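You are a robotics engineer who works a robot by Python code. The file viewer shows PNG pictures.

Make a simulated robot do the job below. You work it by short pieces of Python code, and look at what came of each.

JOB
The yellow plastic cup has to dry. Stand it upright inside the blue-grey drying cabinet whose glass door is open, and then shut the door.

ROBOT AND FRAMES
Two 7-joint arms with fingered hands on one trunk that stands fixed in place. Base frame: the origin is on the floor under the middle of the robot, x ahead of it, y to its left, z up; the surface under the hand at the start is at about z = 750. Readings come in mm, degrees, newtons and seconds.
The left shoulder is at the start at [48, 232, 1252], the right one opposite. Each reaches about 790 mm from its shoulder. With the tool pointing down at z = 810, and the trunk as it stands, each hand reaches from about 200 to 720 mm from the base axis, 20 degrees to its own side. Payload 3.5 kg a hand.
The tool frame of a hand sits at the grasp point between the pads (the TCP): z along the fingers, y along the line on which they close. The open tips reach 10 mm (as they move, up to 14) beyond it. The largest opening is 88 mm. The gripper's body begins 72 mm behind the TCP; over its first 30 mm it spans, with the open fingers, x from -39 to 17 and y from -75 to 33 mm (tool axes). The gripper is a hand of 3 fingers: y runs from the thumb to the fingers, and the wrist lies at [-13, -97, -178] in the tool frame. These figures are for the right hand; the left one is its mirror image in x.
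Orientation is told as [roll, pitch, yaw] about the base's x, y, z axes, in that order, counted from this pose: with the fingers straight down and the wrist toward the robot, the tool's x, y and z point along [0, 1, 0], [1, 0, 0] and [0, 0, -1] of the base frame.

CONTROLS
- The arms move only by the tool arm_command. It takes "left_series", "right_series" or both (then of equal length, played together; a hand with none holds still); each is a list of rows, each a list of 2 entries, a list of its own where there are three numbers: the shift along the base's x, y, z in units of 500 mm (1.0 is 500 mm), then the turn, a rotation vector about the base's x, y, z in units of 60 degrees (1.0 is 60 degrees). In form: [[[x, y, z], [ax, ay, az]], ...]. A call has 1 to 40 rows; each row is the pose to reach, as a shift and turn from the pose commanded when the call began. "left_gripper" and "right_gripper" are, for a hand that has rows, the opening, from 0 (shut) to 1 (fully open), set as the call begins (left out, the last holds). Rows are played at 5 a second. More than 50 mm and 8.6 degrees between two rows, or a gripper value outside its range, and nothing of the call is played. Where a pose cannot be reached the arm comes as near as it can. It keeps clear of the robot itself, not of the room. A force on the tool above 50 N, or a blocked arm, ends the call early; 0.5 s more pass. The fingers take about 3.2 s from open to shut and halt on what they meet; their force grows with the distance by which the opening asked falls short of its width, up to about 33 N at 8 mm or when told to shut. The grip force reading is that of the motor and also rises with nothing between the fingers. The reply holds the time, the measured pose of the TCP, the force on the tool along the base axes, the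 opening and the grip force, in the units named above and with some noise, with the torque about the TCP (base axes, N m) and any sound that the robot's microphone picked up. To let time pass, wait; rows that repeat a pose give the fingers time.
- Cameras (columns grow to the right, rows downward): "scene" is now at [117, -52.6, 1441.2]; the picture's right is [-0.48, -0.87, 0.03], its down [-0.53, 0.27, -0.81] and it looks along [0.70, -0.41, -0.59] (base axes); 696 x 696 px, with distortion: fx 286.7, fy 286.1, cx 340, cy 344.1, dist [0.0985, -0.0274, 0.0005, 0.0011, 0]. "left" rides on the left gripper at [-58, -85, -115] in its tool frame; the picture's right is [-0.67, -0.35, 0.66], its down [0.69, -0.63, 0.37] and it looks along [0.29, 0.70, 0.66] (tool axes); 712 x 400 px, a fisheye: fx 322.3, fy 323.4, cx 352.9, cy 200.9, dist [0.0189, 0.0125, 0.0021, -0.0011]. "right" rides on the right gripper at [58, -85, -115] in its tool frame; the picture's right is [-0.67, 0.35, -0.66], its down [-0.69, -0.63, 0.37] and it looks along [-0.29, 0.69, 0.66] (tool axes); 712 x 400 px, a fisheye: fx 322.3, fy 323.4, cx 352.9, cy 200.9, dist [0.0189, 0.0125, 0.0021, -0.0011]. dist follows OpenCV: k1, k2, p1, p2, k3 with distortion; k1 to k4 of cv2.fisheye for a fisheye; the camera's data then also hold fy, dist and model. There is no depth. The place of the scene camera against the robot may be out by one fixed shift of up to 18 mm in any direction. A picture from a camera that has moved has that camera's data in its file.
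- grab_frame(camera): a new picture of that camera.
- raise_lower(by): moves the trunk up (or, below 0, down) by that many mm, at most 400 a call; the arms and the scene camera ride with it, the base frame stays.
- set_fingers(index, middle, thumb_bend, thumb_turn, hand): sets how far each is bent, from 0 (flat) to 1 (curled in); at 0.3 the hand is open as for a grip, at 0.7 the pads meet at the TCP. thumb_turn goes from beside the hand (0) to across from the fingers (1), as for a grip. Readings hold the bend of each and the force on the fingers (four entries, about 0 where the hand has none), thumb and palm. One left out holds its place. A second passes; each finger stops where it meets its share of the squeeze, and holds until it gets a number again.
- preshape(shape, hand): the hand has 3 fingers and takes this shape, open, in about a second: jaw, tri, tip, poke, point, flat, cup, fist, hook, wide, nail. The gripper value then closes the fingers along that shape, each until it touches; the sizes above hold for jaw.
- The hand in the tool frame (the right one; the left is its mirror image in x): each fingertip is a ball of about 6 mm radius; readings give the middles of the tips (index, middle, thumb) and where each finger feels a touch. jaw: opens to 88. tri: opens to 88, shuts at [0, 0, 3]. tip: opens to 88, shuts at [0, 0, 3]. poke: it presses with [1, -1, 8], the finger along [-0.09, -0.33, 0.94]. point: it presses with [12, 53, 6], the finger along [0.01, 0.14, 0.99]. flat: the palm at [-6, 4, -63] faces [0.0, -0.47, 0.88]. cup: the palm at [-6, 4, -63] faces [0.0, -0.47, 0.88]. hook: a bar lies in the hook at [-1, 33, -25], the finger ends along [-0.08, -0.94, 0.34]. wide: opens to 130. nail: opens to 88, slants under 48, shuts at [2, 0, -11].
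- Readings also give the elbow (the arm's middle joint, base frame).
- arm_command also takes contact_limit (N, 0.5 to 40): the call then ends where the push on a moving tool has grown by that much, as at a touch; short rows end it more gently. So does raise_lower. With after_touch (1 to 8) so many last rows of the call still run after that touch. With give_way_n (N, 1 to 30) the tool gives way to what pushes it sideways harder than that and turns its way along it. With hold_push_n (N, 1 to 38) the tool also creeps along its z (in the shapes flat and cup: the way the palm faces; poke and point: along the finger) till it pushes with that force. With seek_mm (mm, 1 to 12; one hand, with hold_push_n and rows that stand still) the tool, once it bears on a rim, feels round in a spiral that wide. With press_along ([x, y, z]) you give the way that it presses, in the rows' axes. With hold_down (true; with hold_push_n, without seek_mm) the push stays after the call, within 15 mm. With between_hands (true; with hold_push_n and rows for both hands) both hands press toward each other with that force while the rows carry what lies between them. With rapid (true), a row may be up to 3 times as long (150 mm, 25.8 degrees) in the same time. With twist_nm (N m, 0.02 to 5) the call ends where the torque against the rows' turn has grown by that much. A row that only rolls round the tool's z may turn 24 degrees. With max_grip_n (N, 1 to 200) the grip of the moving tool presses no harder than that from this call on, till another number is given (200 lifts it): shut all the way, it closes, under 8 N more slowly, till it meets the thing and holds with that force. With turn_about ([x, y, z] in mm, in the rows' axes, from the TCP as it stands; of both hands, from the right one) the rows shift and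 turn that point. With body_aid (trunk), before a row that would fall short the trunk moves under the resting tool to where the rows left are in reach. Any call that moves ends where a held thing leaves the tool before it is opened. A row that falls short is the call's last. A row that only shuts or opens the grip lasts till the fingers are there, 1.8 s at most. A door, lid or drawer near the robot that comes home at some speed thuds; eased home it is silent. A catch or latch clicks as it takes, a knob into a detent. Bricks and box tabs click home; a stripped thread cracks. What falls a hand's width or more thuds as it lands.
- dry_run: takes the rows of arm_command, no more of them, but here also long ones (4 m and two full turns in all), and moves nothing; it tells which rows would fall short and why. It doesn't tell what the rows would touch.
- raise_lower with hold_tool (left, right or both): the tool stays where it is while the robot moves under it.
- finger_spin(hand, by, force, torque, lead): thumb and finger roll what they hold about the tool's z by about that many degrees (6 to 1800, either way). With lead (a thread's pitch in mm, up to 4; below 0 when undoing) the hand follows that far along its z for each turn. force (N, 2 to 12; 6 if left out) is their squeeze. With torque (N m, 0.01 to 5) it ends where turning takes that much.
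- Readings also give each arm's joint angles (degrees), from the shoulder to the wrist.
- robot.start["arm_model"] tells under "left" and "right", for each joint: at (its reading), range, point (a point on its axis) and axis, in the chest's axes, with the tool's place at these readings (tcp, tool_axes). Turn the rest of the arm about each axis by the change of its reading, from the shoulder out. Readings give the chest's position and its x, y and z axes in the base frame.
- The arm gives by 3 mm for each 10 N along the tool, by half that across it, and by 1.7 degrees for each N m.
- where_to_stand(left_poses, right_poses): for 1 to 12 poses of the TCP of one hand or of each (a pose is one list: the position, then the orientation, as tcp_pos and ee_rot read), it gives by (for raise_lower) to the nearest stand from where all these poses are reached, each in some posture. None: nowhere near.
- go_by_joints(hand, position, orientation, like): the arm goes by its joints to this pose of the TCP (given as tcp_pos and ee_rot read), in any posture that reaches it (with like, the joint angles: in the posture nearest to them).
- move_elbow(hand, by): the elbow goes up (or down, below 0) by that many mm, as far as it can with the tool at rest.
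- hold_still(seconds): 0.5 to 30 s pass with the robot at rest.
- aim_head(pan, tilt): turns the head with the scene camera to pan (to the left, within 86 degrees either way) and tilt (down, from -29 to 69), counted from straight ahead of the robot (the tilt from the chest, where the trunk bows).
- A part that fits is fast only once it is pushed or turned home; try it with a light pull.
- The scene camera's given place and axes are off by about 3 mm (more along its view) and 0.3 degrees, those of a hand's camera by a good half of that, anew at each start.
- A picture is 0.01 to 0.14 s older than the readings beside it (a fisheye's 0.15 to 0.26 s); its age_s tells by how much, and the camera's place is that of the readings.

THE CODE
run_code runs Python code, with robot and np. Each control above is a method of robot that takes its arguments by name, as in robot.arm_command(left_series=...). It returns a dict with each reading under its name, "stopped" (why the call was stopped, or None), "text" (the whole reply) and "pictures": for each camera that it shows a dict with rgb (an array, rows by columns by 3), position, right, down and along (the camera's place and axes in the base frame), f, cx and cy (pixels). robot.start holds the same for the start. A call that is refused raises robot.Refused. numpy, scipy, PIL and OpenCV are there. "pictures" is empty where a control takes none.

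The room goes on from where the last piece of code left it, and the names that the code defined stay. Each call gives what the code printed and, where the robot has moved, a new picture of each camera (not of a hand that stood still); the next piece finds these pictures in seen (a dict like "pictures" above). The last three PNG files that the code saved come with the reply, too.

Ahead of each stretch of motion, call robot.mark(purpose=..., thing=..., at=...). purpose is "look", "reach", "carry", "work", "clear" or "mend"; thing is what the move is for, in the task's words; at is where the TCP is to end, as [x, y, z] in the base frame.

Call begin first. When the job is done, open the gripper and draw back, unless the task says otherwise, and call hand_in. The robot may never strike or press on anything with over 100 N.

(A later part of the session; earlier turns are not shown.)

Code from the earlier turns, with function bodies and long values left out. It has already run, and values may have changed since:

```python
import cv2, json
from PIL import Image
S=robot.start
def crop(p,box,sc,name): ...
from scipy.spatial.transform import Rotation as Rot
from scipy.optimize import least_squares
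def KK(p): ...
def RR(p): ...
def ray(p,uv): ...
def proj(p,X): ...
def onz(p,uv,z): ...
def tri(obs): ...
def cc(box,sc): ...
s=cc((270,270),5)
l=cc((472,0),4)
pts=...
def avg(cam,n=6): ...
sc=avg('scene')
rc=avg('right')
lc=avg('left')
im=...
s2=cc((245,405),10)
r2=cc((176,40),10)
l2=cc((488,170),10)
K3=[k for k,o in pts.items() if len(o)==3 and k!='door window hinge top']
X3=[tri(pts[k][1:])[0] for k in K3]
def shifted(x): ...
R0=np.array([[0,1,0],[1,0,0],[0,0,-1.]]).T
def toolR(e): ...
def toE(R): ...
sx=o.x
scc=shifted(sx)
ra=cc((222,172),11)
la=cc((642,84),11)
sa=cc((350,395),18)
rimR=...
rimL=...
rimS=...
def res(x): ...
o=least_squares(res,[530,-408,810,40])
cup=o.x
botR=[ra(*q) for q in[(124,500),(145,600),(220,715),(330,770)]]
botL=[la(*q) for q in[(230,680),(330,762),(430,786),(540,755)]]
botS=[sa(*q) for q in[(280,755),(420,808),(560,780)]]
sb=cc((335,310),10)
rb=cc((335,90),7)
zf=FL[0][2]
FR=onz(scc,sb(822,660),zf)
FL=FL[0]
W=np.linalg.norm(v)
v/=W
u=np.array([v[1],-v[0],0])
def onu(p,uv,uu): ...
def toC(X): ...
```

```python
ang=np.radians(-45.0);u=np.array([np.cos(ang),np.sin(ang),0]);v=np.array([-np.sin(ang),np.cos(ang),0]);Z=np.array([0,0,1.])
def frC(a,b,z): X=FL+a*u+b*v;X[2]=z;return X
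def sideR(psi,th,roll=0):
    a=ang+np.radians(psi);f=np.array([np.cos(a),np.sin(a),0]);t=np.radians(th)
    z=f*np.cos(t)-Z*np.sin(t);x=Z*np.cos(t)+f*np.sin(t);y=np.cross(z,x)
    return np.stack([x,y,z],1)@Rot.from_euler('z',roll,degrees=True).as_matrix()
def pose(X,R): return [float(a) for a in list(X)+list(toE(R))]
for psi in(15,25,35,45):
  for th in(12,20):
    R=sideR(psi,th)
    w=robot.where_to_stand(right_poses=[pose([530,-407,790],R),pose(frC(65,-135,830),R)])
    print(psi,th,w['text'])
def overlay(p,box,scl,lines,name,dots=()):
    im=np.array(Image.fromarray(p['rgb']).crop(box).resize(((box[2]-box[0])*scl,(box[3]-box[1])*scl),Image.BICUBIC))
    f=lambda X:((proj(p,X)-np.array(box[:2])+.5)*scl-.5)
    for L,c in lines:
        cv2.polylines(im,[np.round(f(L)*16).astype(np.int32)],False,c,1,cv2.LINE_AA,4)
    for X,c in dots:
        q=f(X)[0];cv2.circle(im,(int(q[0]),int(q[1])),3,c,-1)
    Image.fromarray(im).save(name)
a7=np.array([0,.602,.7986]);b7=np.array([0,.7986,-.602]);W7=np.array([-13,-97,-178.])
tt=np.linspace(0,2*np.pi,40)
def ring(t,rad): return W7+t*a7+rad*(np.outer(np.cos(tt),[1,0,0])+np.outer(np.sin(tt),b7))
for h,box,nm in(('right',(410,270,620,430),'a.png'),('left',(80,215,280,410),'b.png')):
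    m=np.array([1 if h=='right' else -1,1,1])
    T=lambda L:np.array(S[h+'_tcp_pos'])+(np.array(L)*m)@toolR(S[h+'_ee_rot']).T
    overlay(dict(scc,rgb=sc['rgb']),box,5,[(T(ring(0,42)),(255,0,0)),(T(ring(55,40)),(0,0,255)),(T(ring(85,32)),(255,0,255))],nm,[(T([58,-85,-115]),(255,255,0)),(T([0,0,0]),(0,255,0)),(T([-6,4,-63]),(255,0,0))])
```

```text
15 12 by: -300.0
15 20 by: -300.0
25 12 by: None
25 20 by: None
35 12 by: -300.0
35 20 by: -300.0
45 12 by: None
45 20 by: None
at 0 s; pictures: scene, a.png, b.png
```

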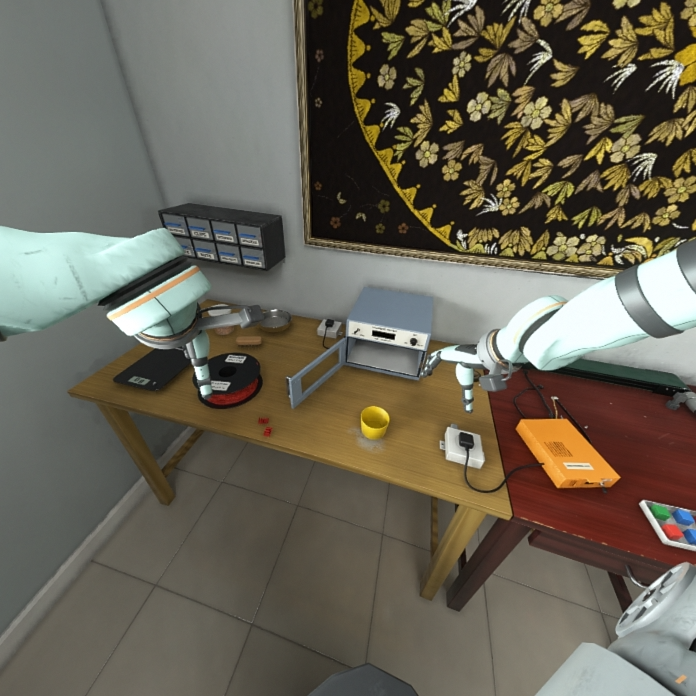

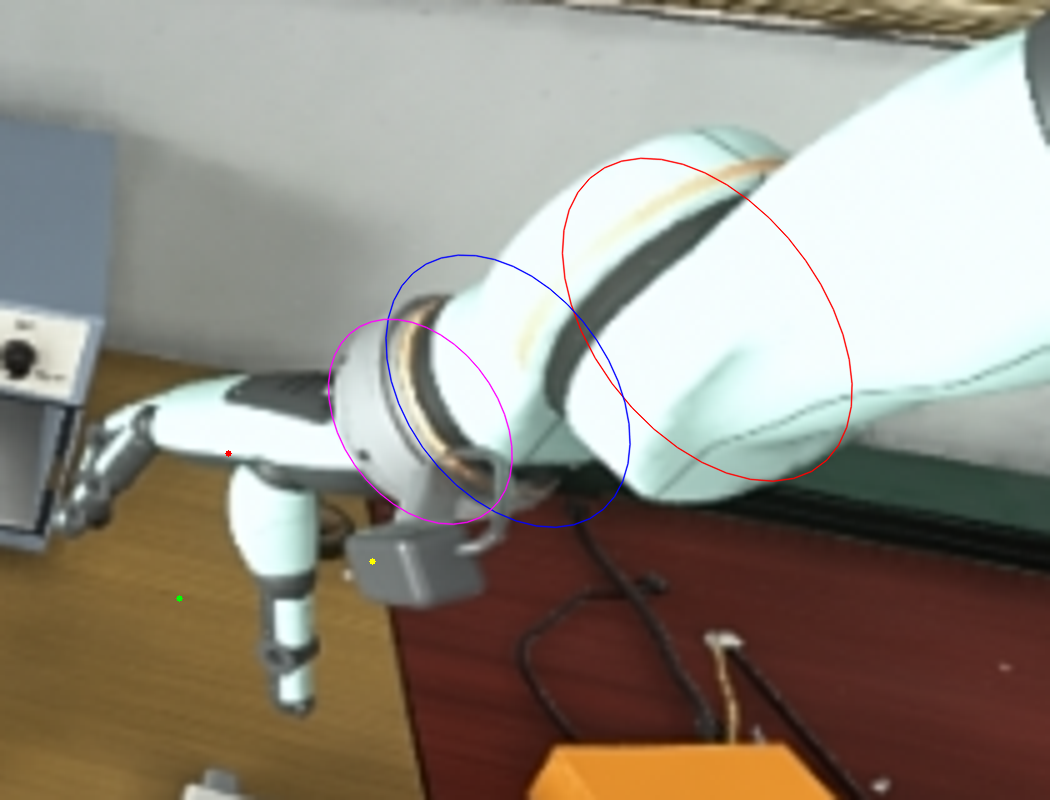

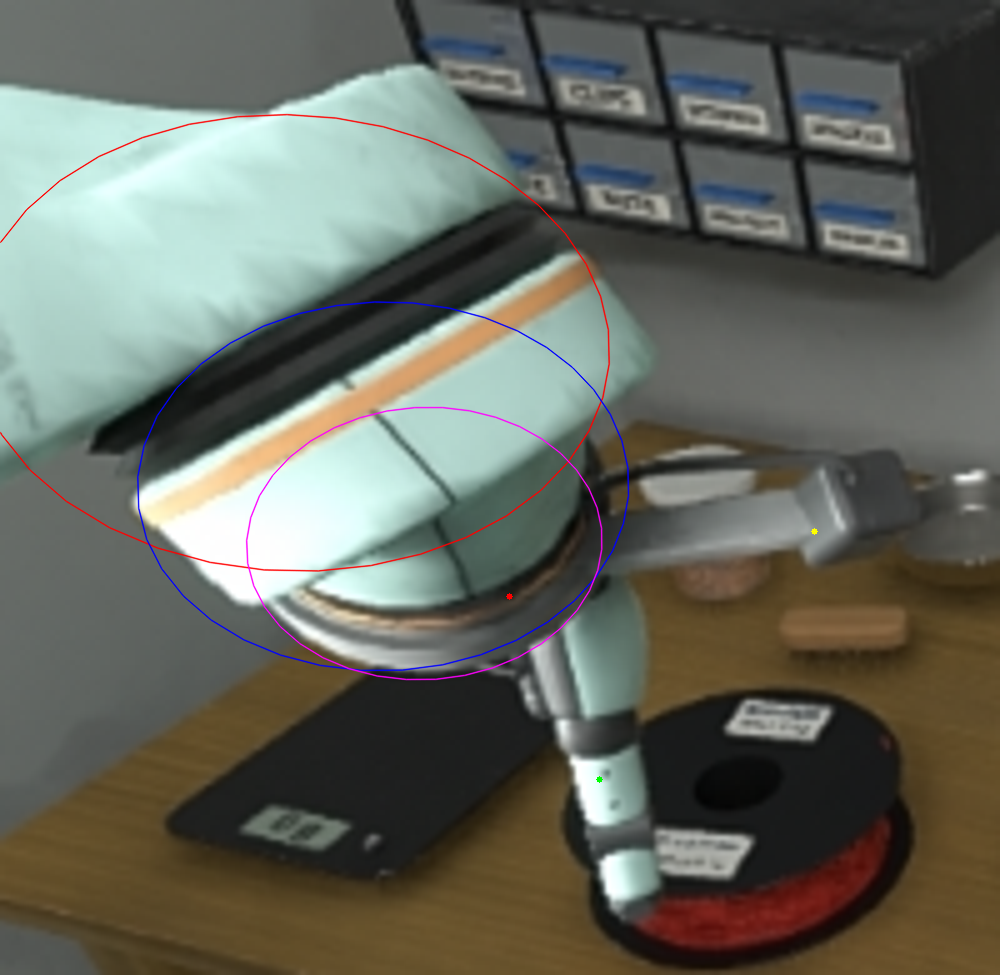

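```python
import time
t0=time.time()
def ws(X,R): 
    w=robot.where_to_stand(right_poses=[pose(X,R)]);return w.get('by')
for psi in(15,30,45):
  for vv in(-90,-135):
    print(psi,vv,[(uu,ws(frC(uu,vv,832),sideR(psi,12))) for uu in(-100,0,30,45,60,75,90)],time.time()-t0)
```

```text
15 -90 [(-100, -300.0), (0, -300.0), (30, -300.0), (45, -300.0), (60, -300.0), (75, -300.0), (90, None)] 0.39874815940856934
15 -135 [(-100, -200.0), (0, -300.0), (30, -300.0), (45, -300.0), (60, -300.0), (75, -300.0), (90, -300.0)] 0.7587182521820068
30 -90 [(-100, -200.0), (0, -300.0), (30, -300.0), (45, -300.0), (60, -300.0), (75, -300.0), (90, -300.0)] 1.3515992164611816
30 -135 [(-100, -200.0), (0, -300.0), (30, -300.0), (45, -300.0), (60, -300.0), (75, -300.0), (90, -300.0)] 1.7326815128326416
45 -90 [(-100, -200.0), (0, -300.0), (30, -300.0), (45, -300.0), (60, -300.0), (75, -300.0), (90, -300.0)] 2.1056294441223145
45 -135 [(-100, -200.0), (0, -300.0), (30, -300.0), (45, -300.0), (60, -300.0), (75, -300.0), (90, -300.0)] 2.4878623485565186
at 0 s; pictures: scene
```

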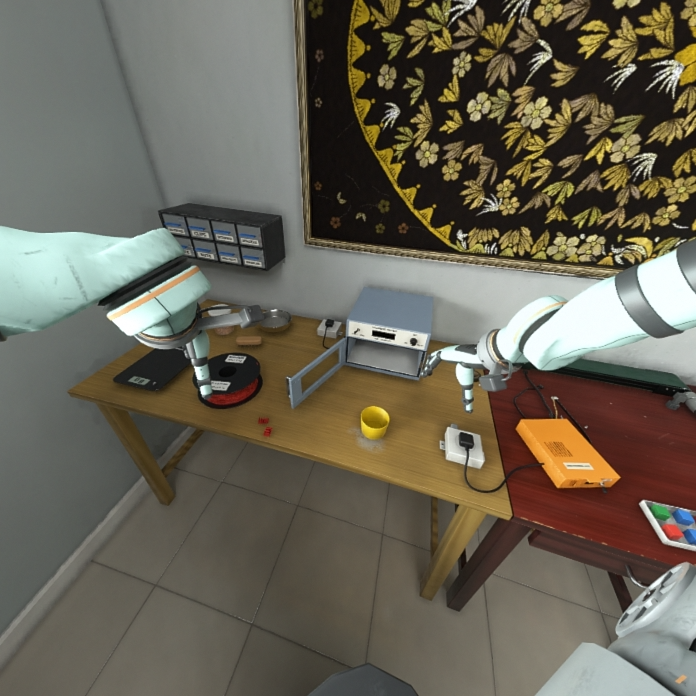

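```python
for psi in(15,25,35,45,55,65):
    print(psi,[(th,ws([530,-407,790],sideR(psi,th))) for th in(8,12,16,20)])
# reach boundary at lowest trunk
Wl=[]
for az,el in[(-45,-10),(-20,-10),(10,-10),(-20,-35),(-45,-35),(-70,-20),(0,-55),(-30,0)]:
    R=Rot.from_euler('z',az,degrees=True).as_matrix()@Rot.from_euler('y',-el,degrees=True).as_matrix()@sideR(45+37,0)
    d=R@a7;c=np.array([150,-232,950.]);lo,hi=400,800
    for i in range(8):
        m=(lo+hi)/2
        if ws(c+m*d-R@W7,R) is None: hi=m
        else: lo=m
    Wl.append(c+lo*d);print(az,el,lo,Wl[-1],ws(c+lo*d-R@W7,R))
o=least_squares(lambda x:np.linalg.norm(np.array(Wl)-x[:3],axis=1)-x[3],[150,-232,950,580]);print(o.x,o.fun)
```

```text
15 [(8, -200.0), (12, -100.0), (16, -100.0), (20, -100.0)]
25 [(8, -100.0), (12, -100.0), (16, -100.0), (20, -100.0)]
35 [(8, -100.0), (12, -100.0), (16, -100.0), (20, -100.0)]
45 [(8, -100.0), (12, -100.0), (16, -100.0), (20, -100.0)]
55 [(8, -100.0), (12, -100.0), (16, -100.0), (20, -100.0)]
65 [(8, -100.0), (12, -100.0), (16, -100.0), (20, -100.0)]
-45 -10 579.6875 [ 553.6 -635.8  849.3] -300.0
-20 -10 578.125 [ 685.  -426.8  849.6] -300.0
10 -10 575.0 [ 707.7 -133.8  850.1] -300.0
-20 -35 612.5 [ 621.5 -403.7  598.7] -300.0
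-45 -35 614.0625 [ 505.6 -587.8  597.8] -300.0
-70 -20 592.1875 [ 340.2 -755.   747.4] -300.0
0 -55 631.25 [ 512.1 -232.1  432.9] -300.0
-30 0 564.0625 [ 638.5 -514.1  950. ] -300.0
[ 159.  -240.1  865.7  558.8] [ 0.3 -0.4  0.3 -0.3  0.5 -0.2 -0.1 -0.1]
at 0 s; pictures: scene
```

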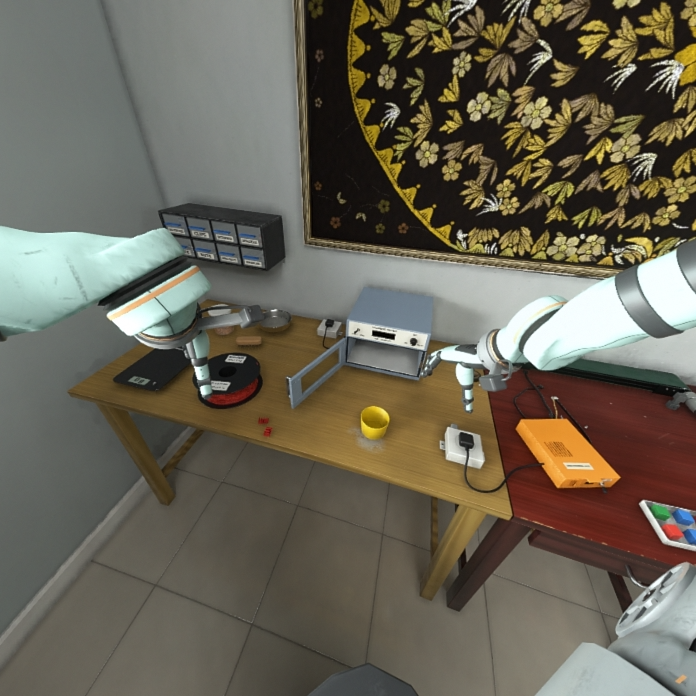

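```python
SH={}
for lev,cz in((0,1250),(-100,1130),(-200,1000)):
  Wl=[]
  for az,el in[(-45,-25),(-20,-25),(10,-25),(-20,-45),(-45,-45),(-70,-30),(0,-60),(-30,-15),(-60,-60)]:
    R=Rot.from_euler('z',az,degrees=True).as_matrix()@Rot.from_euler('y',-el,degrees=True).as_matrix()@sideR(45+37,0)
    d=R@a7;c=np.array([70,-232,cz]);lo,hi=400,750
    for i in range(8):
        m=(lo+hi)/2;b=ws(c+m*d-R@W7,R)
        if b is None or b<lev-1: hi=m
        else: lo=m
    Wl.append(c+lo*d)
  o=least_squares(lambda x:np.linalg.norm(np.array(Wl)-x[:3],axis=1)-x[3],[70,-232,cz,580]);print(lev,o.x,o.fun);SH[lev]=o.x
AM=S['arm_model']
def fk(q,h='right',ch=None):
    m=AM[h];Rm=np.eye(3);t=np.zeros(3);P=[];A=[]
    for i in range(7):
        p=np.array(m['point'][i]);a=np.array(m['axis'][i]);a=a/np.linalg.norm(a)
        P.append(Rm@p+t);A.append(Rm@a)
        Ri=Rot.from_rotvec(a*np.radians(q[i]-m['at'][i])).as_matrix()
        t=Rm@(p-Ri@p)+t;Rm=Rm@Ri
    X=Rm@np.array(m['tcp'])+t;Rt=Rm@np.array(m['tool_axes']).T
    cp,cR=ch
    return cR@X+cp,cR@Rt,np.array(P)@cR.T+cp,np.array(A)@cR.T
def chest(r): return np.array(r['chest position']),np.array(r['chest axes']).T
print(fk(S['right_joint angles'],ch=chest(S)))
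```

```text
0 [  26.2 -238.2 1227.1  479.9] [-0.2 -0.3  0.1 -0.3  0.6 -0.1  0.   0.3 -0.1]
-100 [  58.9 -240.2 1120.5  478.5] [ 0.3 -0.   0.1 -0.2 -0.  -0.2 -0.1 -0.1  0.3]
-200 [ 107.2 -241.5  997.2  472.9] [ 0.5 -0.4 -0.1 -0.  -0.2 -0.3  0.2  0.2  0.1]
(array([ 355.8, -411.6, 1070.8]), array([[-0.,  1., -0.],
       [ 1.,  0.,  0.],
       [ 0., -0., -1.]]), array([[  30.1, -173.7, 1224.4],
       [  30.8, -241.1, 1224.4],
       [  33.5, -293.5, 1298. ],
       [  64.7, -427.3, 1460.4],
       [ 138.4, -440.2, 1400.5],
       [ 258.9, -424.4, 1248.7],
       [ 292. , -424.4, 1204.8]]), array([[ 0. , -1. ,  0.3],
       [-1. , -0. ,  0. ],
       [ 0. , -0.6,  0.8],
       [ 0.5,  0.7,  0.5],
       [ 0.6,  0.1, -0.8],
       [ 1. , -0.2,  0.1],
       [ 0.6,  0. , -0.8]]))
at 0 s; pictures: scene
```

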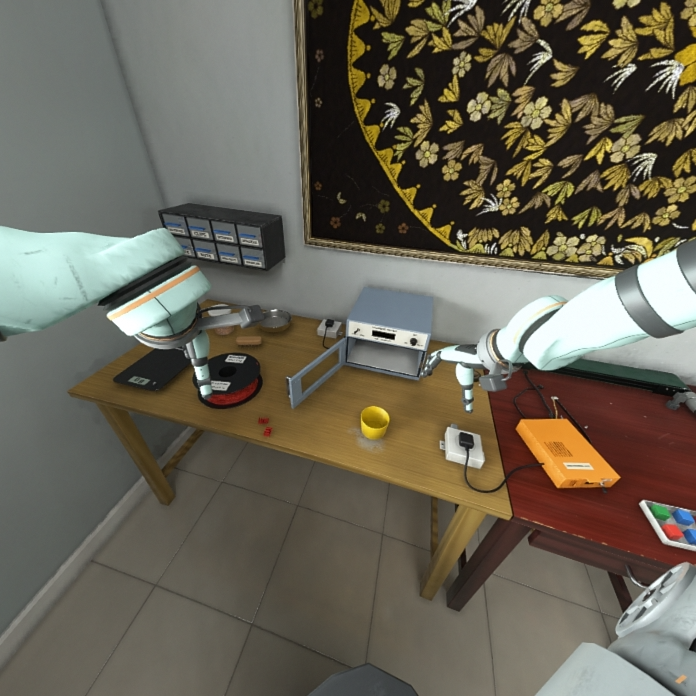

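```python
q0=np.array(S['right_joint angles'])
for j4 in(2,10,20,30,40,50,60,120,130,140,144):
    q=q0.copy();q[3]=j4;P=fk(q,ch=chest(S))[2];print(j4,round(np.linalg.norm(P[5]-P[1])),end='; ')
print()
lim=np.array(AM['right']['range'])
def ik(q,X,R,ch,n=60):
    q=np.array(q,float)
    for i in range(n):
        Xc,Rc,P,A=fk(q,ch=ch)
        e=np.concatenate([(X-Xc)/300,Rot.from_matrix(R@Rc.T).as_rotvec()])
        if np.linalg.norm(e)<1e-4:break
        J=np.stack([np.concatenate([np.cross(A[k],Xc-P[k])/300,A[k]]) for k in range(7)],1)
        dq=J.T@np.linalg.solve(J@J.T+1e-3*np.eye(6),e)
        blk=((q<=lim[:,0]+2)&(dq<0))|((q>=lim[:,1]-2)&(dq>0))
        if blk.any():
            J[:,blk]=0;dq=J.T@np.linalg.solve(J@J.T+1e-3*np.eye(6),e)
        q=np.clip(q+np.degrees(dq),lim[:,0]+2,lim[:,1]-2)
    return q,np.linalg.norm(e[:3])*300,np.degrees(np.linalg.norm(e[3:])),P[3]
def rows(path,X0,Rr0):
    return [[((np.array(X)-X0)/500).tolist(),(Rot.from_matrix(R@Rr0.T).as_rotvec(degrees=True)/60).tolist()] for X,R in path]
def ease(n,a=.25):
    t=np.arange(1,n+1)/n;vm=1/(1-a)
    return np.where(t<a,vm*t*t/(2*a),np.where(t>1-a,1-vm*(1-t)**2/(2*a),vm*(t-a/2)))
def slerp(Ra,Rb,t): return Rot.from_rotvec(t*Rot.from_matrix(Rb@Ra.T).as_rotvec()).as_matrix()@Ra
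def line(Xa,Ra,Xb,Rb,n): return [(Xa+t*(np.array(Xb)-Xa),slerp(Ra,Rb,t)) for t in ease(n)]
Xs=np.array(S['right_tcp_pos']);Rs=toolR(S['right_ee_rot'])
Rg=sideR(30,12)
Xp=np.array([520,-404,1085.])
path=line(Xs,Rs,Xp,Rg,19)
q=q0
for X,R in path:
    q,e1,e2,el=ik(q,X,R,chest(S));print(q,round(e1,1),round(e2,1),el)
print(robot.dry_run(right_series=rows(path,Xs,Rs))['text'])
def chAt(lev,pitch):
    L=[0,100,200,300];sh=np.array([np.interp(-lev,L,a) for a in([31,62,110,162],[-241]*4,[1224,1119,996,865])])
    R=Rot.from_euler('y',pitch,degrees=True).as_matrix();return sh-R@np.array(AM['right']['point'][1]),R
qa=q
for pit in(20,40):
    q=qa
    for t in np.linspace(0,1,8): q,e1,e2,el=ik(q,Xp-Z*235*t,Rg,chAt(-235*t,3.7+t*(pit-3.7)))
    print('low',q,e1,e2,el);ch=chAt(-235,pit)
    for X in [np.array([535,-408,790.])]+[frC(a,-140,838) for a in(-200,-150,-100,-50,0,40,80)]:
        q,e1,e2,el=ik(q,X,Rg,ch);print(q,round(e1,1),round(e2,1),el)
```

```text
2 588; 10 590; 20 588; 30 582; 40 571; 50 556; 60 537; 120 344; 130 301; 140 255; 144 237; 
[  2.1 143.5 -30.3 131.2  64.1  -6.4  74.5] 0.0 0.0 [  64.5 -431.7 1456.9]
[  6.5 139.5 -32.3 131.7  63.6 -10.9  76.9] 0.0 0.0 [  53.8 -447.9 1444.1]
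[ 14.5 133.9 -37.  132.7  60.6 -17.2  82.7] 0.0 0.0 [  39.9 -469.3 1423.1]
[ 24.8 129.  -45.  134.1  53.5 -23.3  93.6] 0.0 0.0 [  29.3 -487.5 1400.2]
[ 34.6 125.3 -54.  135.6  42.7 -29.1 109.5] 0.0 0.0 [  24.8 -500.3 1380.4]
[ 41.  122.4 -61.  136.9  32.6 -35.5 126.3] 0.0 0.0 [  26.8 -508.7 1365.6]
[ 44.4 119.5 -65.2 137.9  25.6 -43.3 141.5] 0.0 0.0 [  33.9 -515.2 1352.9]
[ 45.9 116.1 -67.4 138.5  22.  -52.3 154.7] 0.0 0.0 [  44.9 -521.  1339.7]
[ 46.4 112.  -68.4 138.7  21.  -62.4 166.3] 0.0 0.0 [  59.2 -526.1 1324.5]
[  1.2 102.  -18.5 136.2  25.8 -73.3 169. ] 0.0 0.0 [  62.1 -537.4 1276.6]
[  4.8  90.2 -18.4 135.3  26.7 -84.2 170. ] 0.0 0.0 [  66.8 -541.5 1216.8]
[  6.8  77.4 -16.4 133.7  25.1 -93.6 169.9] 0.0 0.0 [  74.2 -531.8 1152. ]
[   9.2   65.1  -14.9  131.3   20.9 -100.7  169.9] 0.0 0.0 [  85.8 -509.  1094.2]
[  11.6   53.6  -13.4  128.2   14.6 -105.   170. ] 0.0 0.0 [ 100.  -476.4 1046.3]
[  14.    43.5  -11.7  124.6    7.1 -106.7  170. ] 0.0 0.0 [ 114.8 -439.4 1010.7]
[  15.9   35.7  -10.   121.3    0.3 -106.6  170. ] 0.0 0.0 [ 127.  -407.1  989.1]
[  17.4   30.2   -8.3  118.7   -5.1 -105.6  170. ] 0.0 0.0 [ 136.  -382.3  976.8]
[  18.4   26.9   -7.2  117.1   -8.5 -104.8  170. ] 0.0 0.0 [ 141.5 -366.7  970.7]
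[  18.7   25.8   -6.8  116.6   -9.6 -104.4  170. ] 0.0 0.0 [ 143.4 -361.4  968.9]
every row is in reach
right fingertips at the last pose, as now bent (base frame): [[508.0, -451.0, 1091.0], [506.0, -451.0, 1077.0], [532.0, -355.0, 1086.0]]
low [  23.1   25.2    3.2  140.8   -4.  -114.8  162.4] 0.0033879668360439594 0.0008304758203491968 [ 189.5 -360.3  676.6]
[  17.4   26.    -1.1  132.3  -12.4 -104.3  170. ] 0.0 0.0 [ 158.1 -366.3  675. ]
[  25.1   28.5    6.2  131.2   -3.5 -106.6  162.9] 0.0 0.0 [ 201.8 -375.3  686.5]
[  28.1   33.4    8.9  122.    -1.1 -100.2  163. ] 0.0 0.0 [ 219.4 -396.2  703.4]
[ 31.7  38.3   9.8 111.7   0.2 -93.2 163.2] 0.0 0.0 [ 238.  -414.4  723.2]
[ 36.   43.    9.1 100.2   0.3 -85.4 163.4] 0.0 0.0 [ 258.8 -428.6  745.5]
[ 41.7  47.2   6.6  87.1  -0.7 -76.6 163.4] 0.0 0.0 [ 282.7 -437.8  770.6]
[ 47.6  49.9   3.5  74.9  -2.4 -68.6 163.3] 0.0 0.0 [ 305.3 -440.1  793.2]
[ 55.5  51.8  -0.8  59.9  -5.6 -58.9 163.1] 0.0 0.0 [ 332.7 -436.   820. ]
low [  40.5   32.5    7.2  142.     0.6 -119.7  167.6] 0.15622977928269388 0.01205973624446345 [ 193.9 -378.5  682.4]
[  34.9   29.     4.5  133.6  -11.6 -105.1  170. ] 0.0 0.0 [ 160.2 -367.8  672.6]
[  42.6   32.    11.7  132.5   -2.6 -107.5  162.7] 0.0 0.0 [ 204.7 -376.2  683.5]
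[  45.2   37.2   14.5  123.2   -0.1 -101.   162.8] 0.0 0.0 [ 221.8 -397.1  700.4]
[ 48.2  42.4  15.4 112.9   1.1 -93.9 163. ] 0.0 0.0 [ 240.1 -415.3  720. ]
[ 52.2  47.4  14.5 101.5   1.2 -86.1 163.1] 0.0 0.0 [ 260.4 -429.7  742.2]
[ 57.6  52.   11.9  88.4   0.3 -77.3 163.1] 0.0 0.0 [ 283.9 -439.   767. ]
[ 63.4  55.2   8.4  76.4  -1.4 -69.3 162.8] 0.0 0.0 [ 306.2 -441.5  789.1]
[ 71.4  57.5   3.5  61.8  -4.5 -59.7 162.4] 0.0 0.0 [ 333.2 -437.7  814.9]
at 0 s; pictures: scene
```

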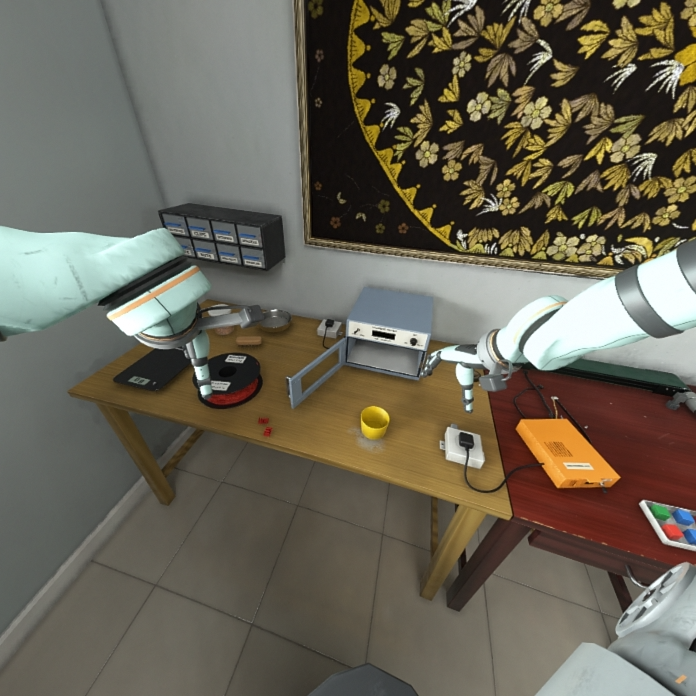

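```python
def swivel(P):
    s_,e_,w_=P[1],P[3],P[5];n=(w_-s_)/np.linalg.norm(w_-s_)
    up=Z-n*(Z@n);up/=np.linalg.norm(up);rt=np.cross(n,up);d=e_-s_
    return np.degrees(np.arctan2(d@up,d@rt))
def iksw(q,X,R,sw,ch):
    def f(q):
        Xc,Rc,P,A=fk(q,ch=ch)
        return np.concatenate([(X-Xc)/5,Rot.from_matrix(R@Rc.T).as_rotvec(degrees=True),[swivel(P)-sw]])
    o=least_squares(f,q,method='lm');return o.x,o.cost,fk(o.x,ch=ch)[2]
wr=lambda a:(np.array(a)+180)%360-180
ch=chAt(-235,30)
for psi in(20,35,50):
  for nm,X in(('pick',np.array([535,-408,790.])),('mid',frC(-60,-140,838)),('place',frC(80,-140,830))):
    q=np.array([40,40,5,100,0,-90,163.]);print(psi,nm)
    for sw in(-60,-40,-20,0,20,40,60):
        q,c,P=iksw(q,X,sideR(psi,12),sw,ch)
        print('   ',sw,q,'| alt',wr([q[4]+180,-q[5],q[6]+180]),'elbowC',toC(P[3]),round(c,3))
```

```text
20 pick
    -60 [  32.3   29.    -3.9  128.3   -9.2 -123.1  183.1] | alt [170.8 123.1   3.1] elbowC [-504.7 -351.8  678.7] 0.0
    -40 [  35.1   46.4  -14.5  128.5   19.4 -147.5  213.4] | alt [-160.6  147.5   33.4] elbowC [-440.8 -383.2  729.2] 0.0
    -20 [  40.7   62.7  -27.   128.9   64.8 -180.   260.8] | alt [-115.2  180.    80.8] elbowC [-390.4 -398.4  795.2] 1.009
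    0 [   52.2    78.1   -44.8   129.7 -2077.3  1980.  -1879.3] | alt [-97.3 180.  100.7] elbowC [-355.8 -399.2  873.2] 9.992
    20 [   92.     85.4   -91.5   130.6 -2056.6  1980.  -1855.6] | alt [-76.6 180.  124.4] elbowC [-330.4 -352.6  961.2] 7.445
    40 [   124.9     74.7   -132.2    129.8 -21854.   21795.8 -21648.4] | alt [-74.  164.2 131.6] elbowC [-329.1 -276.  1023.8] 0.0
    60 [   140.2     60.3   -153.9    129.  -21864.5  21824.5 -21656.5] | alt [-84.5 135.5 123.5] elbowC [-352.8 -206.  1072.7] 0.0
20 mid
    -60 [ 49.6  37.8  11.8  99.2  -7.6 -96.  166.4] | alt [172.4  96.  -13.6] elbowC [-421.5 -305.8  730. ] 0.0
    -40 [  48.1   52.6   -1.    99.1    8.6 -106.9  184.8] | alt [-171.4  106.9    4.8] elbowC [-388.7 -350.2  774.7] 0.0
    -20 [  50.9   67.3  -16.4   99.3   25.1 -114.1  203.1] | alt [-154.9  114.1   23.1] elbowC [-361.5 -376.4  834.9] 0.0
    0 [  62.4   80.6  -39.6  100.    39.8 -116.6  220.1] | alt [-140.2  116.6   40.1] elbowC [-342.5 -381.1  904.3] 0.0
    20 [  93.4   88.6  -82.5  101.1   50.7 -113.7  234.9] | alt [-129.3  113.7   54.9] elbowC [-333.4 -362.1  977.1] 0.0
    40 [ 130.1   83.6 -131.4  100.4   57.9 -106.   246.7] | alt [-122.1  106.    66.7] elbowC [-335.5 -320.3 1042. ] 0.0
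    60 [ 145.6   71.1 -158.6   99.5   63.7  -95.3  255.8] | alt [-116.3   95.3   75.8] elbowC [-348.5 -264.6 1087.1] 0.0
20 place
    -60 [ 69.6  45.9   8.6  54.4 -19.6 -65.7 166.4] | alt [160.4  65.7 -13.6] elbowC [-363.1 -254.2  809.3] 0.0
    -40 [ 69.7  54.7  -9.4  54.4  -4.9 -71.6 177.7] | alt [175.1  71.6  -2.3] elbowC [-349.3 -279.9  833.1] 0.0
    -20 [ 73.4  63.2 -29.8  54.7   9.4 -75.3 189. ] | alt [-170.6   75.3    9. ] elbowC [-337.3 -295.9  865.4] 0.0
    0 [ 81.9  70.  -54.2  55.2  22.7 -76.5 200. ] | alt [-157.3   76.5   20. ] elbowC [-328.3 -300.2  903.2] 0.0
    20 [ 95.5  73.5 -83.4  55.6  34.8 -74.9 210.4] | alt [-145.2   74.9   30.4] elbowC [-323.4 -291.2  942.4] 0.0
    40 [ 110.4   72.  -113.8   55.5   45.6  -70.7  219.6] | alt [-134.4   70.7   39.6] elbowC [-323.6 -269.5  977.2] 0.0
    60 [ 121.3   66.4 -140.4   54.9   55.8  -64.3  227.2] | alt [-124.2   64.3   47.2] elbowC [-328.8 -239.  1002. ] 0.0
35 pick
    -60 [ 23.1  27.9   4.3 134.6 -10.6 -97.2 165.7] | alt [169.4  97.2 -14.3] elbowC [-535.7 -392.1  676.2] 0.0
    -40 [  23.1   45.9   -4.4  134.6    2.9 -113.   188.1] | alt [-177.1  113.     8.1] elbowC [-473.3 -432.4  727.1] 0.0
    -20 [  26.7   63.7  -15.4  134.8   20.  -127.4  212.8] | alt [-160.   127.4   32.8] elbowC [-416.9 -447.7  795.5] 0.0
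    0 [  38.5   80.2  -34.   135.6   38.9 -138.9  239. ] | alt [-141.1  138.9   59. ] elbowC [-372.6 -435.9  873.3] 0.0
    20 [  74.6   91.1  -78.   136.9   54.6 -144.9  263.5] | alt [-125.4  144.9   83.5] elbowC [-343.8 -397.   952. ] 0.0
    40 [ 122.4   85.3 -134.6  136.1   63.9 -143.3  282.9] | alt [-116.1  143.3  102.9] elbowC [-332.8 -333.8 1020.8] 0.0
    60 [ 140.2   69.8 -159.4  135.    69.6 -134.5  295.9] | alt [-110.4  134.5  115.9] elbowC [-342.3 -257.2 1069.3] 0.0
35 mid
    -60 [ 42.5  38.5  19.2 104.6  -0.3 -77.8 150.4] | alt [179.7  77.8 -29.6] elbowC [-435.5 -340.6  721.5] 0.0
    -40 [ 38.6  53.6   8.3 104.4   8.  -84.6 169.3] | alt [-172.    84.6  -10.7] elbowC [-406.3 -390.7  768.5] 0.0
    -20 [ 37.9  68.9  -4.  104.3  16.8 -89.2 187.5] | alt [-163.2   89.2    7.5] elbowC [-380.7 -420.8  831.4] 0.0
    0 [ 43.9  84.  -22.  104.7  25.3 -91.3 204.9] | alt [-154.7   91.3   24.9] elbowC [-361.6 -427.7  903. ] 0.0
    20 [ 75.   96.1 -65.3 106.3  31.7 -90.8 221.9] | alt [-148.3   90.8   41.9] elbowC [-349.9 -409.4  977.6] 0.0
    40 [ 135.    91.9 -138.7  105.5   35.1  -88.   239. ] | alt [-144.9   88.    59. ] elbowC [-346.2 -364.2 1047.6] 0.0
    60 [ 151.2   77.8 -166.8  104.5   39.6  -83.4  254. ] | alt [-140.4   83.4   74. ] elbowC [-351.9 -304.7 1094.4] 0.0
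35 place
    -60 [ 61.8  47.9  15.3  61.8  -9.3 -49.2 146.5] | alt [170.7  49.2 -33.5] elbowC [-369.5 -291.2  793.8] 0.0
    -40 [ 60.4  57.8  -1.2  61.7  -1.4 -53.2 162. ] | alt [178.6  53.2 -18. ] elbowC [-356.3 -322.4  821.4] 0.0
    -20 [ 62.8  67.6 -20.3  61.9   6.7 -55.8 176.8] | alt [-173.3   55.8   -3.2] elbowC [-344.1 -341.9  858.7] 0.0
    0 [ 71.3  76.2 -44.6  62.4  14.4 -56.9 191.4] | alt [-165.6   56.9   11.4] elbowC [-334.3 -347.6  901.8] 0.0
    20 [ 88.4  81.5 -77.2  63.1  21.  -56.3 206. ] | alt [-159.    56.3   26. ] elbowC [-327.7 -337.8  947.1] 0.0
    40 [ 109.7   80.4 -114.    62.9   26.5  -54.2  220.6] | alt [-153.5   54.2   40.6] elbowC [-325.4 -312.5  987.9] 0.0
    60 [ 124.    73.8 -143.8   62.2   31.6  -50.7  234.5] | alt [-148.4   50.7   54.5] elbowC [-327.8 -276.6 1016.7] 0.0
50 pick
    -60 [ 16.1  25.   15.4 136.9  -2.2 -72.2 145.5] | alt [177.8  72.2 -34.5] elbowC [-567.3 -418.3  676.3] 0.0
    -40 [ 12.5  42.9   8.  136.6  -0.7 -81.5 168.1] | alt [179.3  81.5 -11.9] elbowC [-512.8 -470.8  727.4] 0.0
    -20 [ 11.   61.    0.4 136.5   4.1 -91.2 190.1] | alt [-175.9   91.2   10.1] elbowC [-458.9 -496.9  795.8] 0.0
    0 [  13.2   79.    -9.8  136.7   11.3 -100.4  211.9] | alt [-168.7  100.4   31.9] elbowC [-412.  -493.6  873.4] 0.0
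    20 [  30.3   96.   -34.8  137.7   19.6 -108.3  233.5] | alt [-160.4  108.3   53.5] elbowC [-377.  -461.7  950.4] 0.0
    40 [ 118.1   98.5 -134.5  138.2   23.5 -115.3  255.4] | alt [-156.5  115.3   75.4] elbowC [-353.1 -402.3 1019. ] 0.0
    60 [ 143.3   81.9 -167.9  136.7   33.9 -120.7  277.3] | alt [-146.1  120.7   97.3] elbowC [-343.7 -324.3 1067.4] 0.0
50 mid
    -60 [ 37.5  39.6  27.  105.   14.4 -60.9 130.4] | alt [-165.6   60.9  -49.6] elbowC [-444.2 -367.6  720.9] 0.0
    -40 [ 31.3  54.   17.2 104.5  13.7 -61.8 151.2] | alt [-166.3   61.8  -28.8] elbowC [-421.6 -421.3  768.2] 0.0
    -20 [ 27.1  69.1   7.3 104.2  13.7 -62.8 171.7] | alt [-166.3   62.8   -8.3] elbowC [-400.1 -454.6  831.4] 0.0
    0 [ 26.6  84.5  -5.  104.2  14.2 -63.9 192. ] | alt [-165.8   63.9   12. ] elbowC [-382.3 -463.6  902.8] 0.0
    20 [ 41.9  99.3 -32.8 105.2  14.7 -65.  212.2] | alt [-165.3   65.    32.2] elbowC [-369.6 -447.6  974.9] 0.0
    40 [-44.4 120.7  40.8  99.1  15.3 -64.6 232. ] | alt [-164.7   64.6   52. ] elbowC [-369.6 -405.6 1037.5] 0.0
    60 [-23.1 134.3   7.6 100.4  17.6 -65.1 250.8] | alt [-162.4   65.1   70.8] elbowC [-372.4 -351.2 1081.4] 0.0
50 place
    -60 [ 58.1  50.8  20.6  60.7  14.1 -33.5 115.8] | alt [-165.9   33.5  -64.2] elbowC [-369.4 -316.   795.7] 0.0
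    -40 [ 55.5  60.4   4.7  60.5  12.  -32.5 137.2] | alt [-168.    32.5  -42.8] elbowC [-359.6 -347.6  822.9] 0.0
    -20 [ 56.6  70.1 -13.5  60.5   9.4 -32.  159.2] | alt [-170.6   32.   -20.8] elbowC [-349.8 -367.7  859.2] 0.0
    0 [ 63.5  79.1 -36.9  61.    6.5 -32.1 181.7] | alt [-173.5   32.1    1.7] elbowC [-341.  -374.2  901.1] 0.0
    20 [ 80.5  85.4 -69.9  61.8   3.1 -33.  205. ] | alt [-176.9   33.    25. ] elbowC [-333.8 -365.4  945.2] 0.0
    40 [ 105.3   85.3 -110.7   61.8   -0.   -34.6  228.4] | alt [180.   34.6  48.4] elbowC [-329.2 -340.7  985.7] 0.0
    60 [ 122.2   79.  -143.6   61.    -0.8  -36.7  249.9] | alt [179.2  36.7  69.9] elbowC [-328.1 -305.2 1014.1] 0.0
at 0 s; pictures: none, as the robot has not moved
```

```python
Rg=sideR(45,12)
Xp=np.array([524,-407,1072.])
path=line(Xs,Rs,Xp,Rg,19)
d=robot.dry_run(right_series=rows(path,Xs,Rs));print(d['text'])
def show(r,h='right'):
    print('t',r['clock'],'stopped',r['stopped'])
    for k in('tcp_pos','ee_rot','contact_force','moment','gripper_width','finger_force','bend','finger forces','fingertips','joint angles','elbow'): print(' ',k,r.get(h+'_'+k))
    print('  tcpC',toC(r[h+'_tcp_pos']),'elbowC',toC(r[h+'_elbow']))
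if d['text'].startswith('every row'):
    robot.mark(purpose='reach',thing='yellow plastic cup',at=[536,-407,790])
    r_=robot.preshape(shape='wide',hand='right')
    r_=robot.arm_command(right_series=rows(path,Xs,Rs));print(r_['text'])
```

```text
right hand would fall short: row 11, 12, 13, 14, 15, 16, 17, 18, 19 (row 11: joint 7 at its end (1 is at the shoulder); short by 12.0 mm and 8.0 degrees; another posture of the arm reaches the last pose; with body_aid the robot looks for a place from which the rows are in reach)
right fingertips at the last pose, as now bent (base frame): [[525.0, -455.0, 1078.0], [523.0, -456.0, 1064.0], [523.0, -356.0, 1073.0]]
at 0 s; pictures: scene
```

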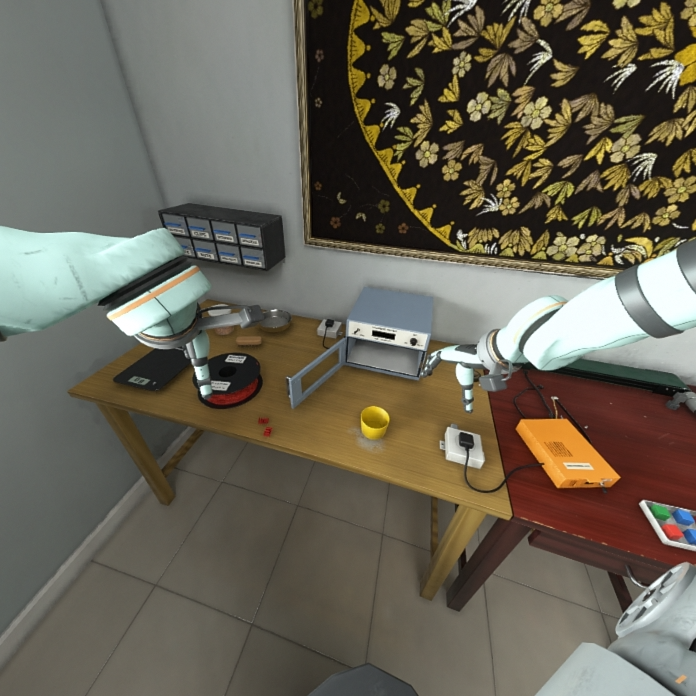

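```python
print({k:v_ for k,v_ in d.items() if k!='pictures'})
for psi in(20,25,30,35,40,45,55,65):
    for X in([524,-407,1072],[520,-404,1085]):
        d=robot.dry_run(right_series=rows(line(Xs,Rs,np.array(X,float),sideR(psi,12),19),Xs,Rs));print(psi,X,d['text'].split('\n')[0][:170])
```

```text
{'stopped': None, 'text': 'right hand would fall short: row 11, 12, 13, 14, 15, 16, 17, 18, 19 (row 11: joint 7 at its end (1 is at the shoulder); short by 12.0 mm and 8.0 degrees; another posture of the arm reaches the last pose; with body_aid the robot looks for a place from which the rows are in reach)\nright fingertips at the last pose, as now bent (base frame): [[525.0, -455.0, 1078.0], [523.0, -456.0, 1064.0], [523.0, -356.0, 1073.0]]', 'right hand would fall short': 'row 11, 12, 13, 14, 15, 16, 17, 18, 19 (row 11: joint 7 at its end (1 is at the shoulder); short by 12.0 mm and 8.0 degrees; another posture of the arm reaches the last pose; with body_aid the robot looks for a place from which the rows are in reach)', 'right fingertips at the last pose, as now bent (base frame)': [[525.0, -455.0, 1078.0], [523.0, -456.0, 1064.0], [523.0, -356.0, 1073.0]]}
20 [524, -407, 1072] every row is in reach
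20 [520, -404, 1085] every row is in reach
25 [524, -407, 1072] every row is in reach
25 [520, -404, 1085] every row is in reach
30 [524, -407, 1072] every row is in reach
30 [520, -404, 1085] every row is in reach
35 [524, -407, 1072] every row is in reach
35 [520, -404, 1085] every row is in reach
40 [524, -407, 1072] every row is in reach
40 [520, -404, 1085] right hand would fall short: row 11, 12, 13, 14, 15, 16, 17, 18, 19 (row 11: joint 7 at its end (1 is at the shoulder); short by 12.0 mm and 9.0 degrees; another posture 
45 [524, -407, 1072] right hand would fall short: row 11, 12, 13, 14, 15, 16, 17, 18, 19 (row 11: joint 7 at its end (1 is at the shoulder); short by 12.0 mm and 8.0 degrees; another posture 
45 [520, -404, 1085] right hand would fall short: row 11, 12, 13, 14, 15, 16, 17, 18, 19 (row 11: joint 7 at its end (1 is at the shoulder); short by 11.0 mm and 8.0 degrees; another posture 
55 [524, -407, 1072] right hand would fall short: row 11, 12, 13, 14, 15, 16, 17, 18, 19 (row 11: joint 7 at its end (1 is at the shoulder); short by 9.0 mm and 6.0 degrees; another posture o
55 [520, -404, 1085] right hand would fall short: row 11, 12, 13, 14, 15, 16, 17, 18, 19 (row 11: joint 7 at its end (1 is at the shoulder); short by 5.0 mm and 3.0 degrees; another posture o
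65 [524, -407, 1072] right hand would fall short: row 11, 12, 13, 14, 15, 16, 17, 18, 19 (row 11: joint 7 at its end (1 is at the shoulder); short by 5.0 mm and 3.0 degrees; another posture o
65 [520, -404, 1085] right hand would fall short: row 11, 12, 13, 14, 15, 16, 17, 18, 19 (row 11: joint 7 at its end (1 is at the shoulder); short by 4.0 mm and 2.0 degrees; another posture o
at 0 s; pictures: scene
```

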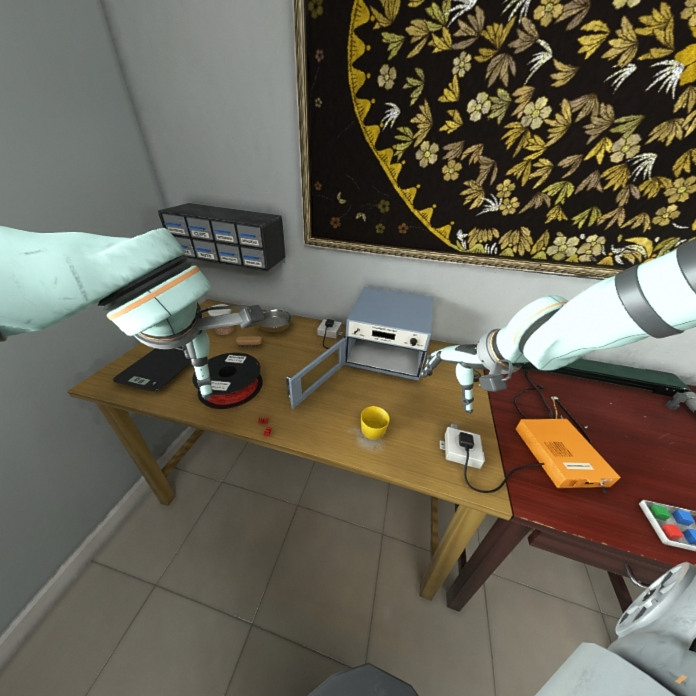

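```python
def tabclear(P):
    m=1e9
    for a,b in((1,3),(3,4),(4,5)):
        for t in np.linspace(0,1,20):
            c=toC(P[a]+t*(P[b]-P[a]));m=min(m,np.hypot(max(0,-363-c[0]),max(0,c[2]-750)))
    return m
Rg=sideR(48,12)
for sw in(-42,-50):
    qt,c,P=iksw([10,36,5,125,-5,-80,160.],Xp,Rg,sw,chest(S));print(sw,qt,c)
    for t in np.linspace(0,1,9):
        X,R,P,A=fk(q0+t*(qt-q0),ch=chest(S));print('   ',X,toE(R),P[3])
    for pit in(20,35):
        q=qt
        for t in np.linspace(0,1,8): q,e1,e2,el=ik(q,Xp-Z*210*t,Rg,chAt(-210*t,3.7+t*(pit-3.7)))
        ch=chAt(-210,pit);print(' low',q,toC(el),swivel(fk(q,ch=ch)[2]))
        for X in [np.array([535,-408,790.])]+[frC(a,-130,838) for a in(-200,-150,-100,-50,0,40,75)]:
            q,e1,e2,el=ik(q,X,Rg,ch);P=fk(q,ch=ch)[2];print(' ',q,round(e1,1),toC(el),round(swivel(P)),round(tabclear(P)))
```

```text
-42 [ 10.6  43.1  -8.1 120.1   1.6 -85.  170.1] 8.52581227517294e-28
    [ 355.8 -411.6 1070.8] [0. 0. 0.] [  64.7 -427.3 1460.4]
    [ 376.4 -402.3 1050.8] [ 4.9 -2.8 -3.6] [  62.7 -473.8 1415.1]
    [ 404.  -391.6 1038.2] [10.7 -7.3 -9.1] [  62.7 -509.3 1360.8]
    [ 435.7 -381.4 1034.2] [ 18.4 -12.4 -17.1] [  64.7 -532.1 1300.2]
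    [ 467.8 -374.3 1038.3] [ 28.7 -16.7 -28.1] [  68.8 -541.2 1236.2]
    [ 496.1 -372.9 1048.6] [ 41.5 -18.5 -41.9] [  74.7 -536.  1171.9]
    [ 516.7 -378.8 1060.9] [ 55.3 -16.3 -57.4] [  82.  -516.9 1110.3]
    [ 526.6 -391.3 1070.3] [ 68.   -9.8 -72.7] [  90.1 -484.8 1054.4]
    [ 524. -407. 1072.] [ 78.   0. -87.] [  98.2 -441.1 1006.9]
 low [  9.8  45.1   6.4 139.7   8.6 -93.1 169. ] [-496.  -467.   767.8] -40.59055939958992
  [  6.7  38.7   0.4 129.9  -8.7 -78.4 169.9] 0.0 [-530.2 -464.1  745.6] -43 89
  [ 14.3  42.2   5.8 128.7   3.2 -82.7 164.3] 0.0 [-491.3 -443.3  756. ] -44 83
  [ 18.   46.6   6.9 118.9   4.8 -75.5 163.7] 0.0 [-465.7 -438.8  772.9] -40 61
  [ 22.6  50.6   6.3 108.1   5.4 -67.8 162.7] 0.0 [-441.4 -429.8  790.4] -38 54
  [ 28.5  54.    4.1  96.    5.2 -59.4 161.2] 0.0 [-418.3 -415.2  808.4] -36 63
  [ 36.   56.4   0.4  82.1   4.2 -49.9 158.9] 0.0 [-396.2 -393.5  827.1] -34 77
  [ 43.6  57.5  -3.6  68.9   2.7 -41.1 156.3] 0.0 [-379.1 -369.   843.8] -34 88
  [ 52.3  57.4  -7.9  54.3   0.5 -31.6 153.2] 0.0 [-364.6 -339.1  862. ] -35 101
 low [ 21.2  46.6  11.8 140.5   9.2 -93.5 169.3] [-494.4 -467.1  767.4] -40.19325402450207
  [ 18.6  39.8   5.4 130.8  -8.4 -78.7 169.9] 0.0 [-529.3 -464.2  744.7] -43 89
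  [ 26.   43.9  10.9 129.5   3.7 -83.  164.3] 0.0 [-490.2 -443.1  754.6] -44 82
  [ 29.4  48.6  12.2 119.7   5.4 -75.9 163.6] 0.0 [-464.7 -438.7  771.4] -40 60
  [ 33.6  52.9  11.7 108.9   6.  -68.2 162.6] 0.0 [-440.4 -430.   788.9] -37 53
  [ 39.2  56.8   9.4  96.9   5.8 -59.8 161.1] 0.0 [-417.2 -415.7  806.9] -35 62
  [ 46.6  59.8   5.3  83.1   4.9 -50.4 158.9] 0.0 [-395.1 -394.4  825.6] -34 76
  [ 54.5  61.3   0.9  70.    3.6 -41.6 156.2] 0.0 [-378.  -370.2  841.8] -34 87
  [ 63.4  61.7  -4.1  55.8   1.6 -32.4 152.8] 0.0 [-363.5 -340.9  859.1] -34 99
-50 [  9.9  36.4  -3.6 120.   -1.1 -81.4 161.9] 2.6944494213802305e-27
    [ 355.8 -411.6 1070.8] [0. 0. 0.] [  64.7 -427.3 1460.4]
    [ 378.4 -397.  1050.6] [ 5.4 -3.3 -2.2] [  63.  -476.5 1411.8]
    [ 407.9 -381.5 1039.5] [11.5 -8.4 -6.7] [  63.1 -513.  1353.2]
    [ 441.1 -367.7 1038.3] [ 19.5 -14.2 -14.2] [  65.2 -535.  1287.9]
    [ 474.  -359.3 1045.9] [ 30.3 -19.  -25.3] [  69.2 -541.3 1219.4]
    [ 502.1 -359.4 1058.8] [ 43.5 -20.8 -39.7] [  74.8 -531.6 1151.4]
    [ 521.6 -369.1 1071.5] [ 57.5 -18.1 -56. ] [  81.5 -506.4 1087.5]
    [ 529.4 -386.6 1077.6] [ 69.6 -10.7 -72. ] [  88.8 -467.  1031.2]
    [ 524. -407. 1072.] [ 78.   0. -87.] [  95.7 -415.6  985.4]
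 low [ 10.8  38.1   9.1 139.8   6.7 -89.8 160.5] [-515.6 -448.4  744. ] -48.36167588798649
  [  6.7  36.2   1.7 129.9  -9.4 -76.8 166.9] 0.0 [-538.7 -458.3  738.2] -46 89
  [ 14.6  39.7   7.  128.7   2.6 -81.5 161.3] 0.0 [-498.  -436.7  747.9] -47 84
  [ 18.4  44.2   8.3 118.9   4.4 -74.7 160.7] 0.0 [-471.4 -432.4  764.5] -43 60
  [ 23.   48.3   8.  108.1   5.1 -67.1 159.7] 0.0 [-446.1 -423.9  782.1] -41 49
  [ 28.7  51.9   6.   96.    4.9 -58.9 158.2] 0.0 [-422.1 -410.   800.7] -38 57
  [ 36.   54.7   2.5  82.1   4.  -49.5 156.1] 0.0 [-399.  -389.2  820.6] -37 71
  [ 43.5  56.   -1.3  68.9   2.6 -40.8 153.6] 0.0 [-381.2 -365.6  838.7] -37 84
  [ 52.1  56.3  -5.6  54.3   0.5 -31.4 150.6] 0.0 [-365.9 -336.6  858.3] -37 97
 low [ 22.8  39.9  14.  140.6   7.4 -90.5 161.1] [-513.  -449.5  744.2] -47.597962171111845
  [ 18.8  37.7   6.4 130.8  -8.9 -77.4 167.4] 0.0 [-536.2 -459.5  738.6] -45 89
  [ 26.4  41.9  11.8 129.5   3.2 -82.1 161.8] 0.0 [-495.7 -437.8  747.9] -46 83
  [ 29.8  46.6  13.2 119.8   5.  -75.2 161.1] 0.0 [-469.3 -433.5  764.4] -43 59
  [ 34.1  51.1  12.9 108.9   5.7 -67.7 160.1] 0.0 [-444.2 -425.1  782. ] -40 49
  [ 39.6  55.1  10.8  96.9   5.6 -59.4 158.7] 0.0 [-420.3 -411.4  800.5] -38 57
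  [ 46.8  58.3   7.   83.1   4.8 -50.1 156.6] 0.0 [-397.4 -390.9  820.1] -36 71
  [ 54.5  60.1   2.6  70.    3.5 -41.5 154. ] 0.0 [-379.7 -367.4  837.4] -36 84
  [ 63.3  60.7  -2.2  55.8   1.7 -32.3 150.7] 0.0 [-364.6 -338.8  855.9] -36 96
at 0 s; pictures: none, as the robot has not moved
```

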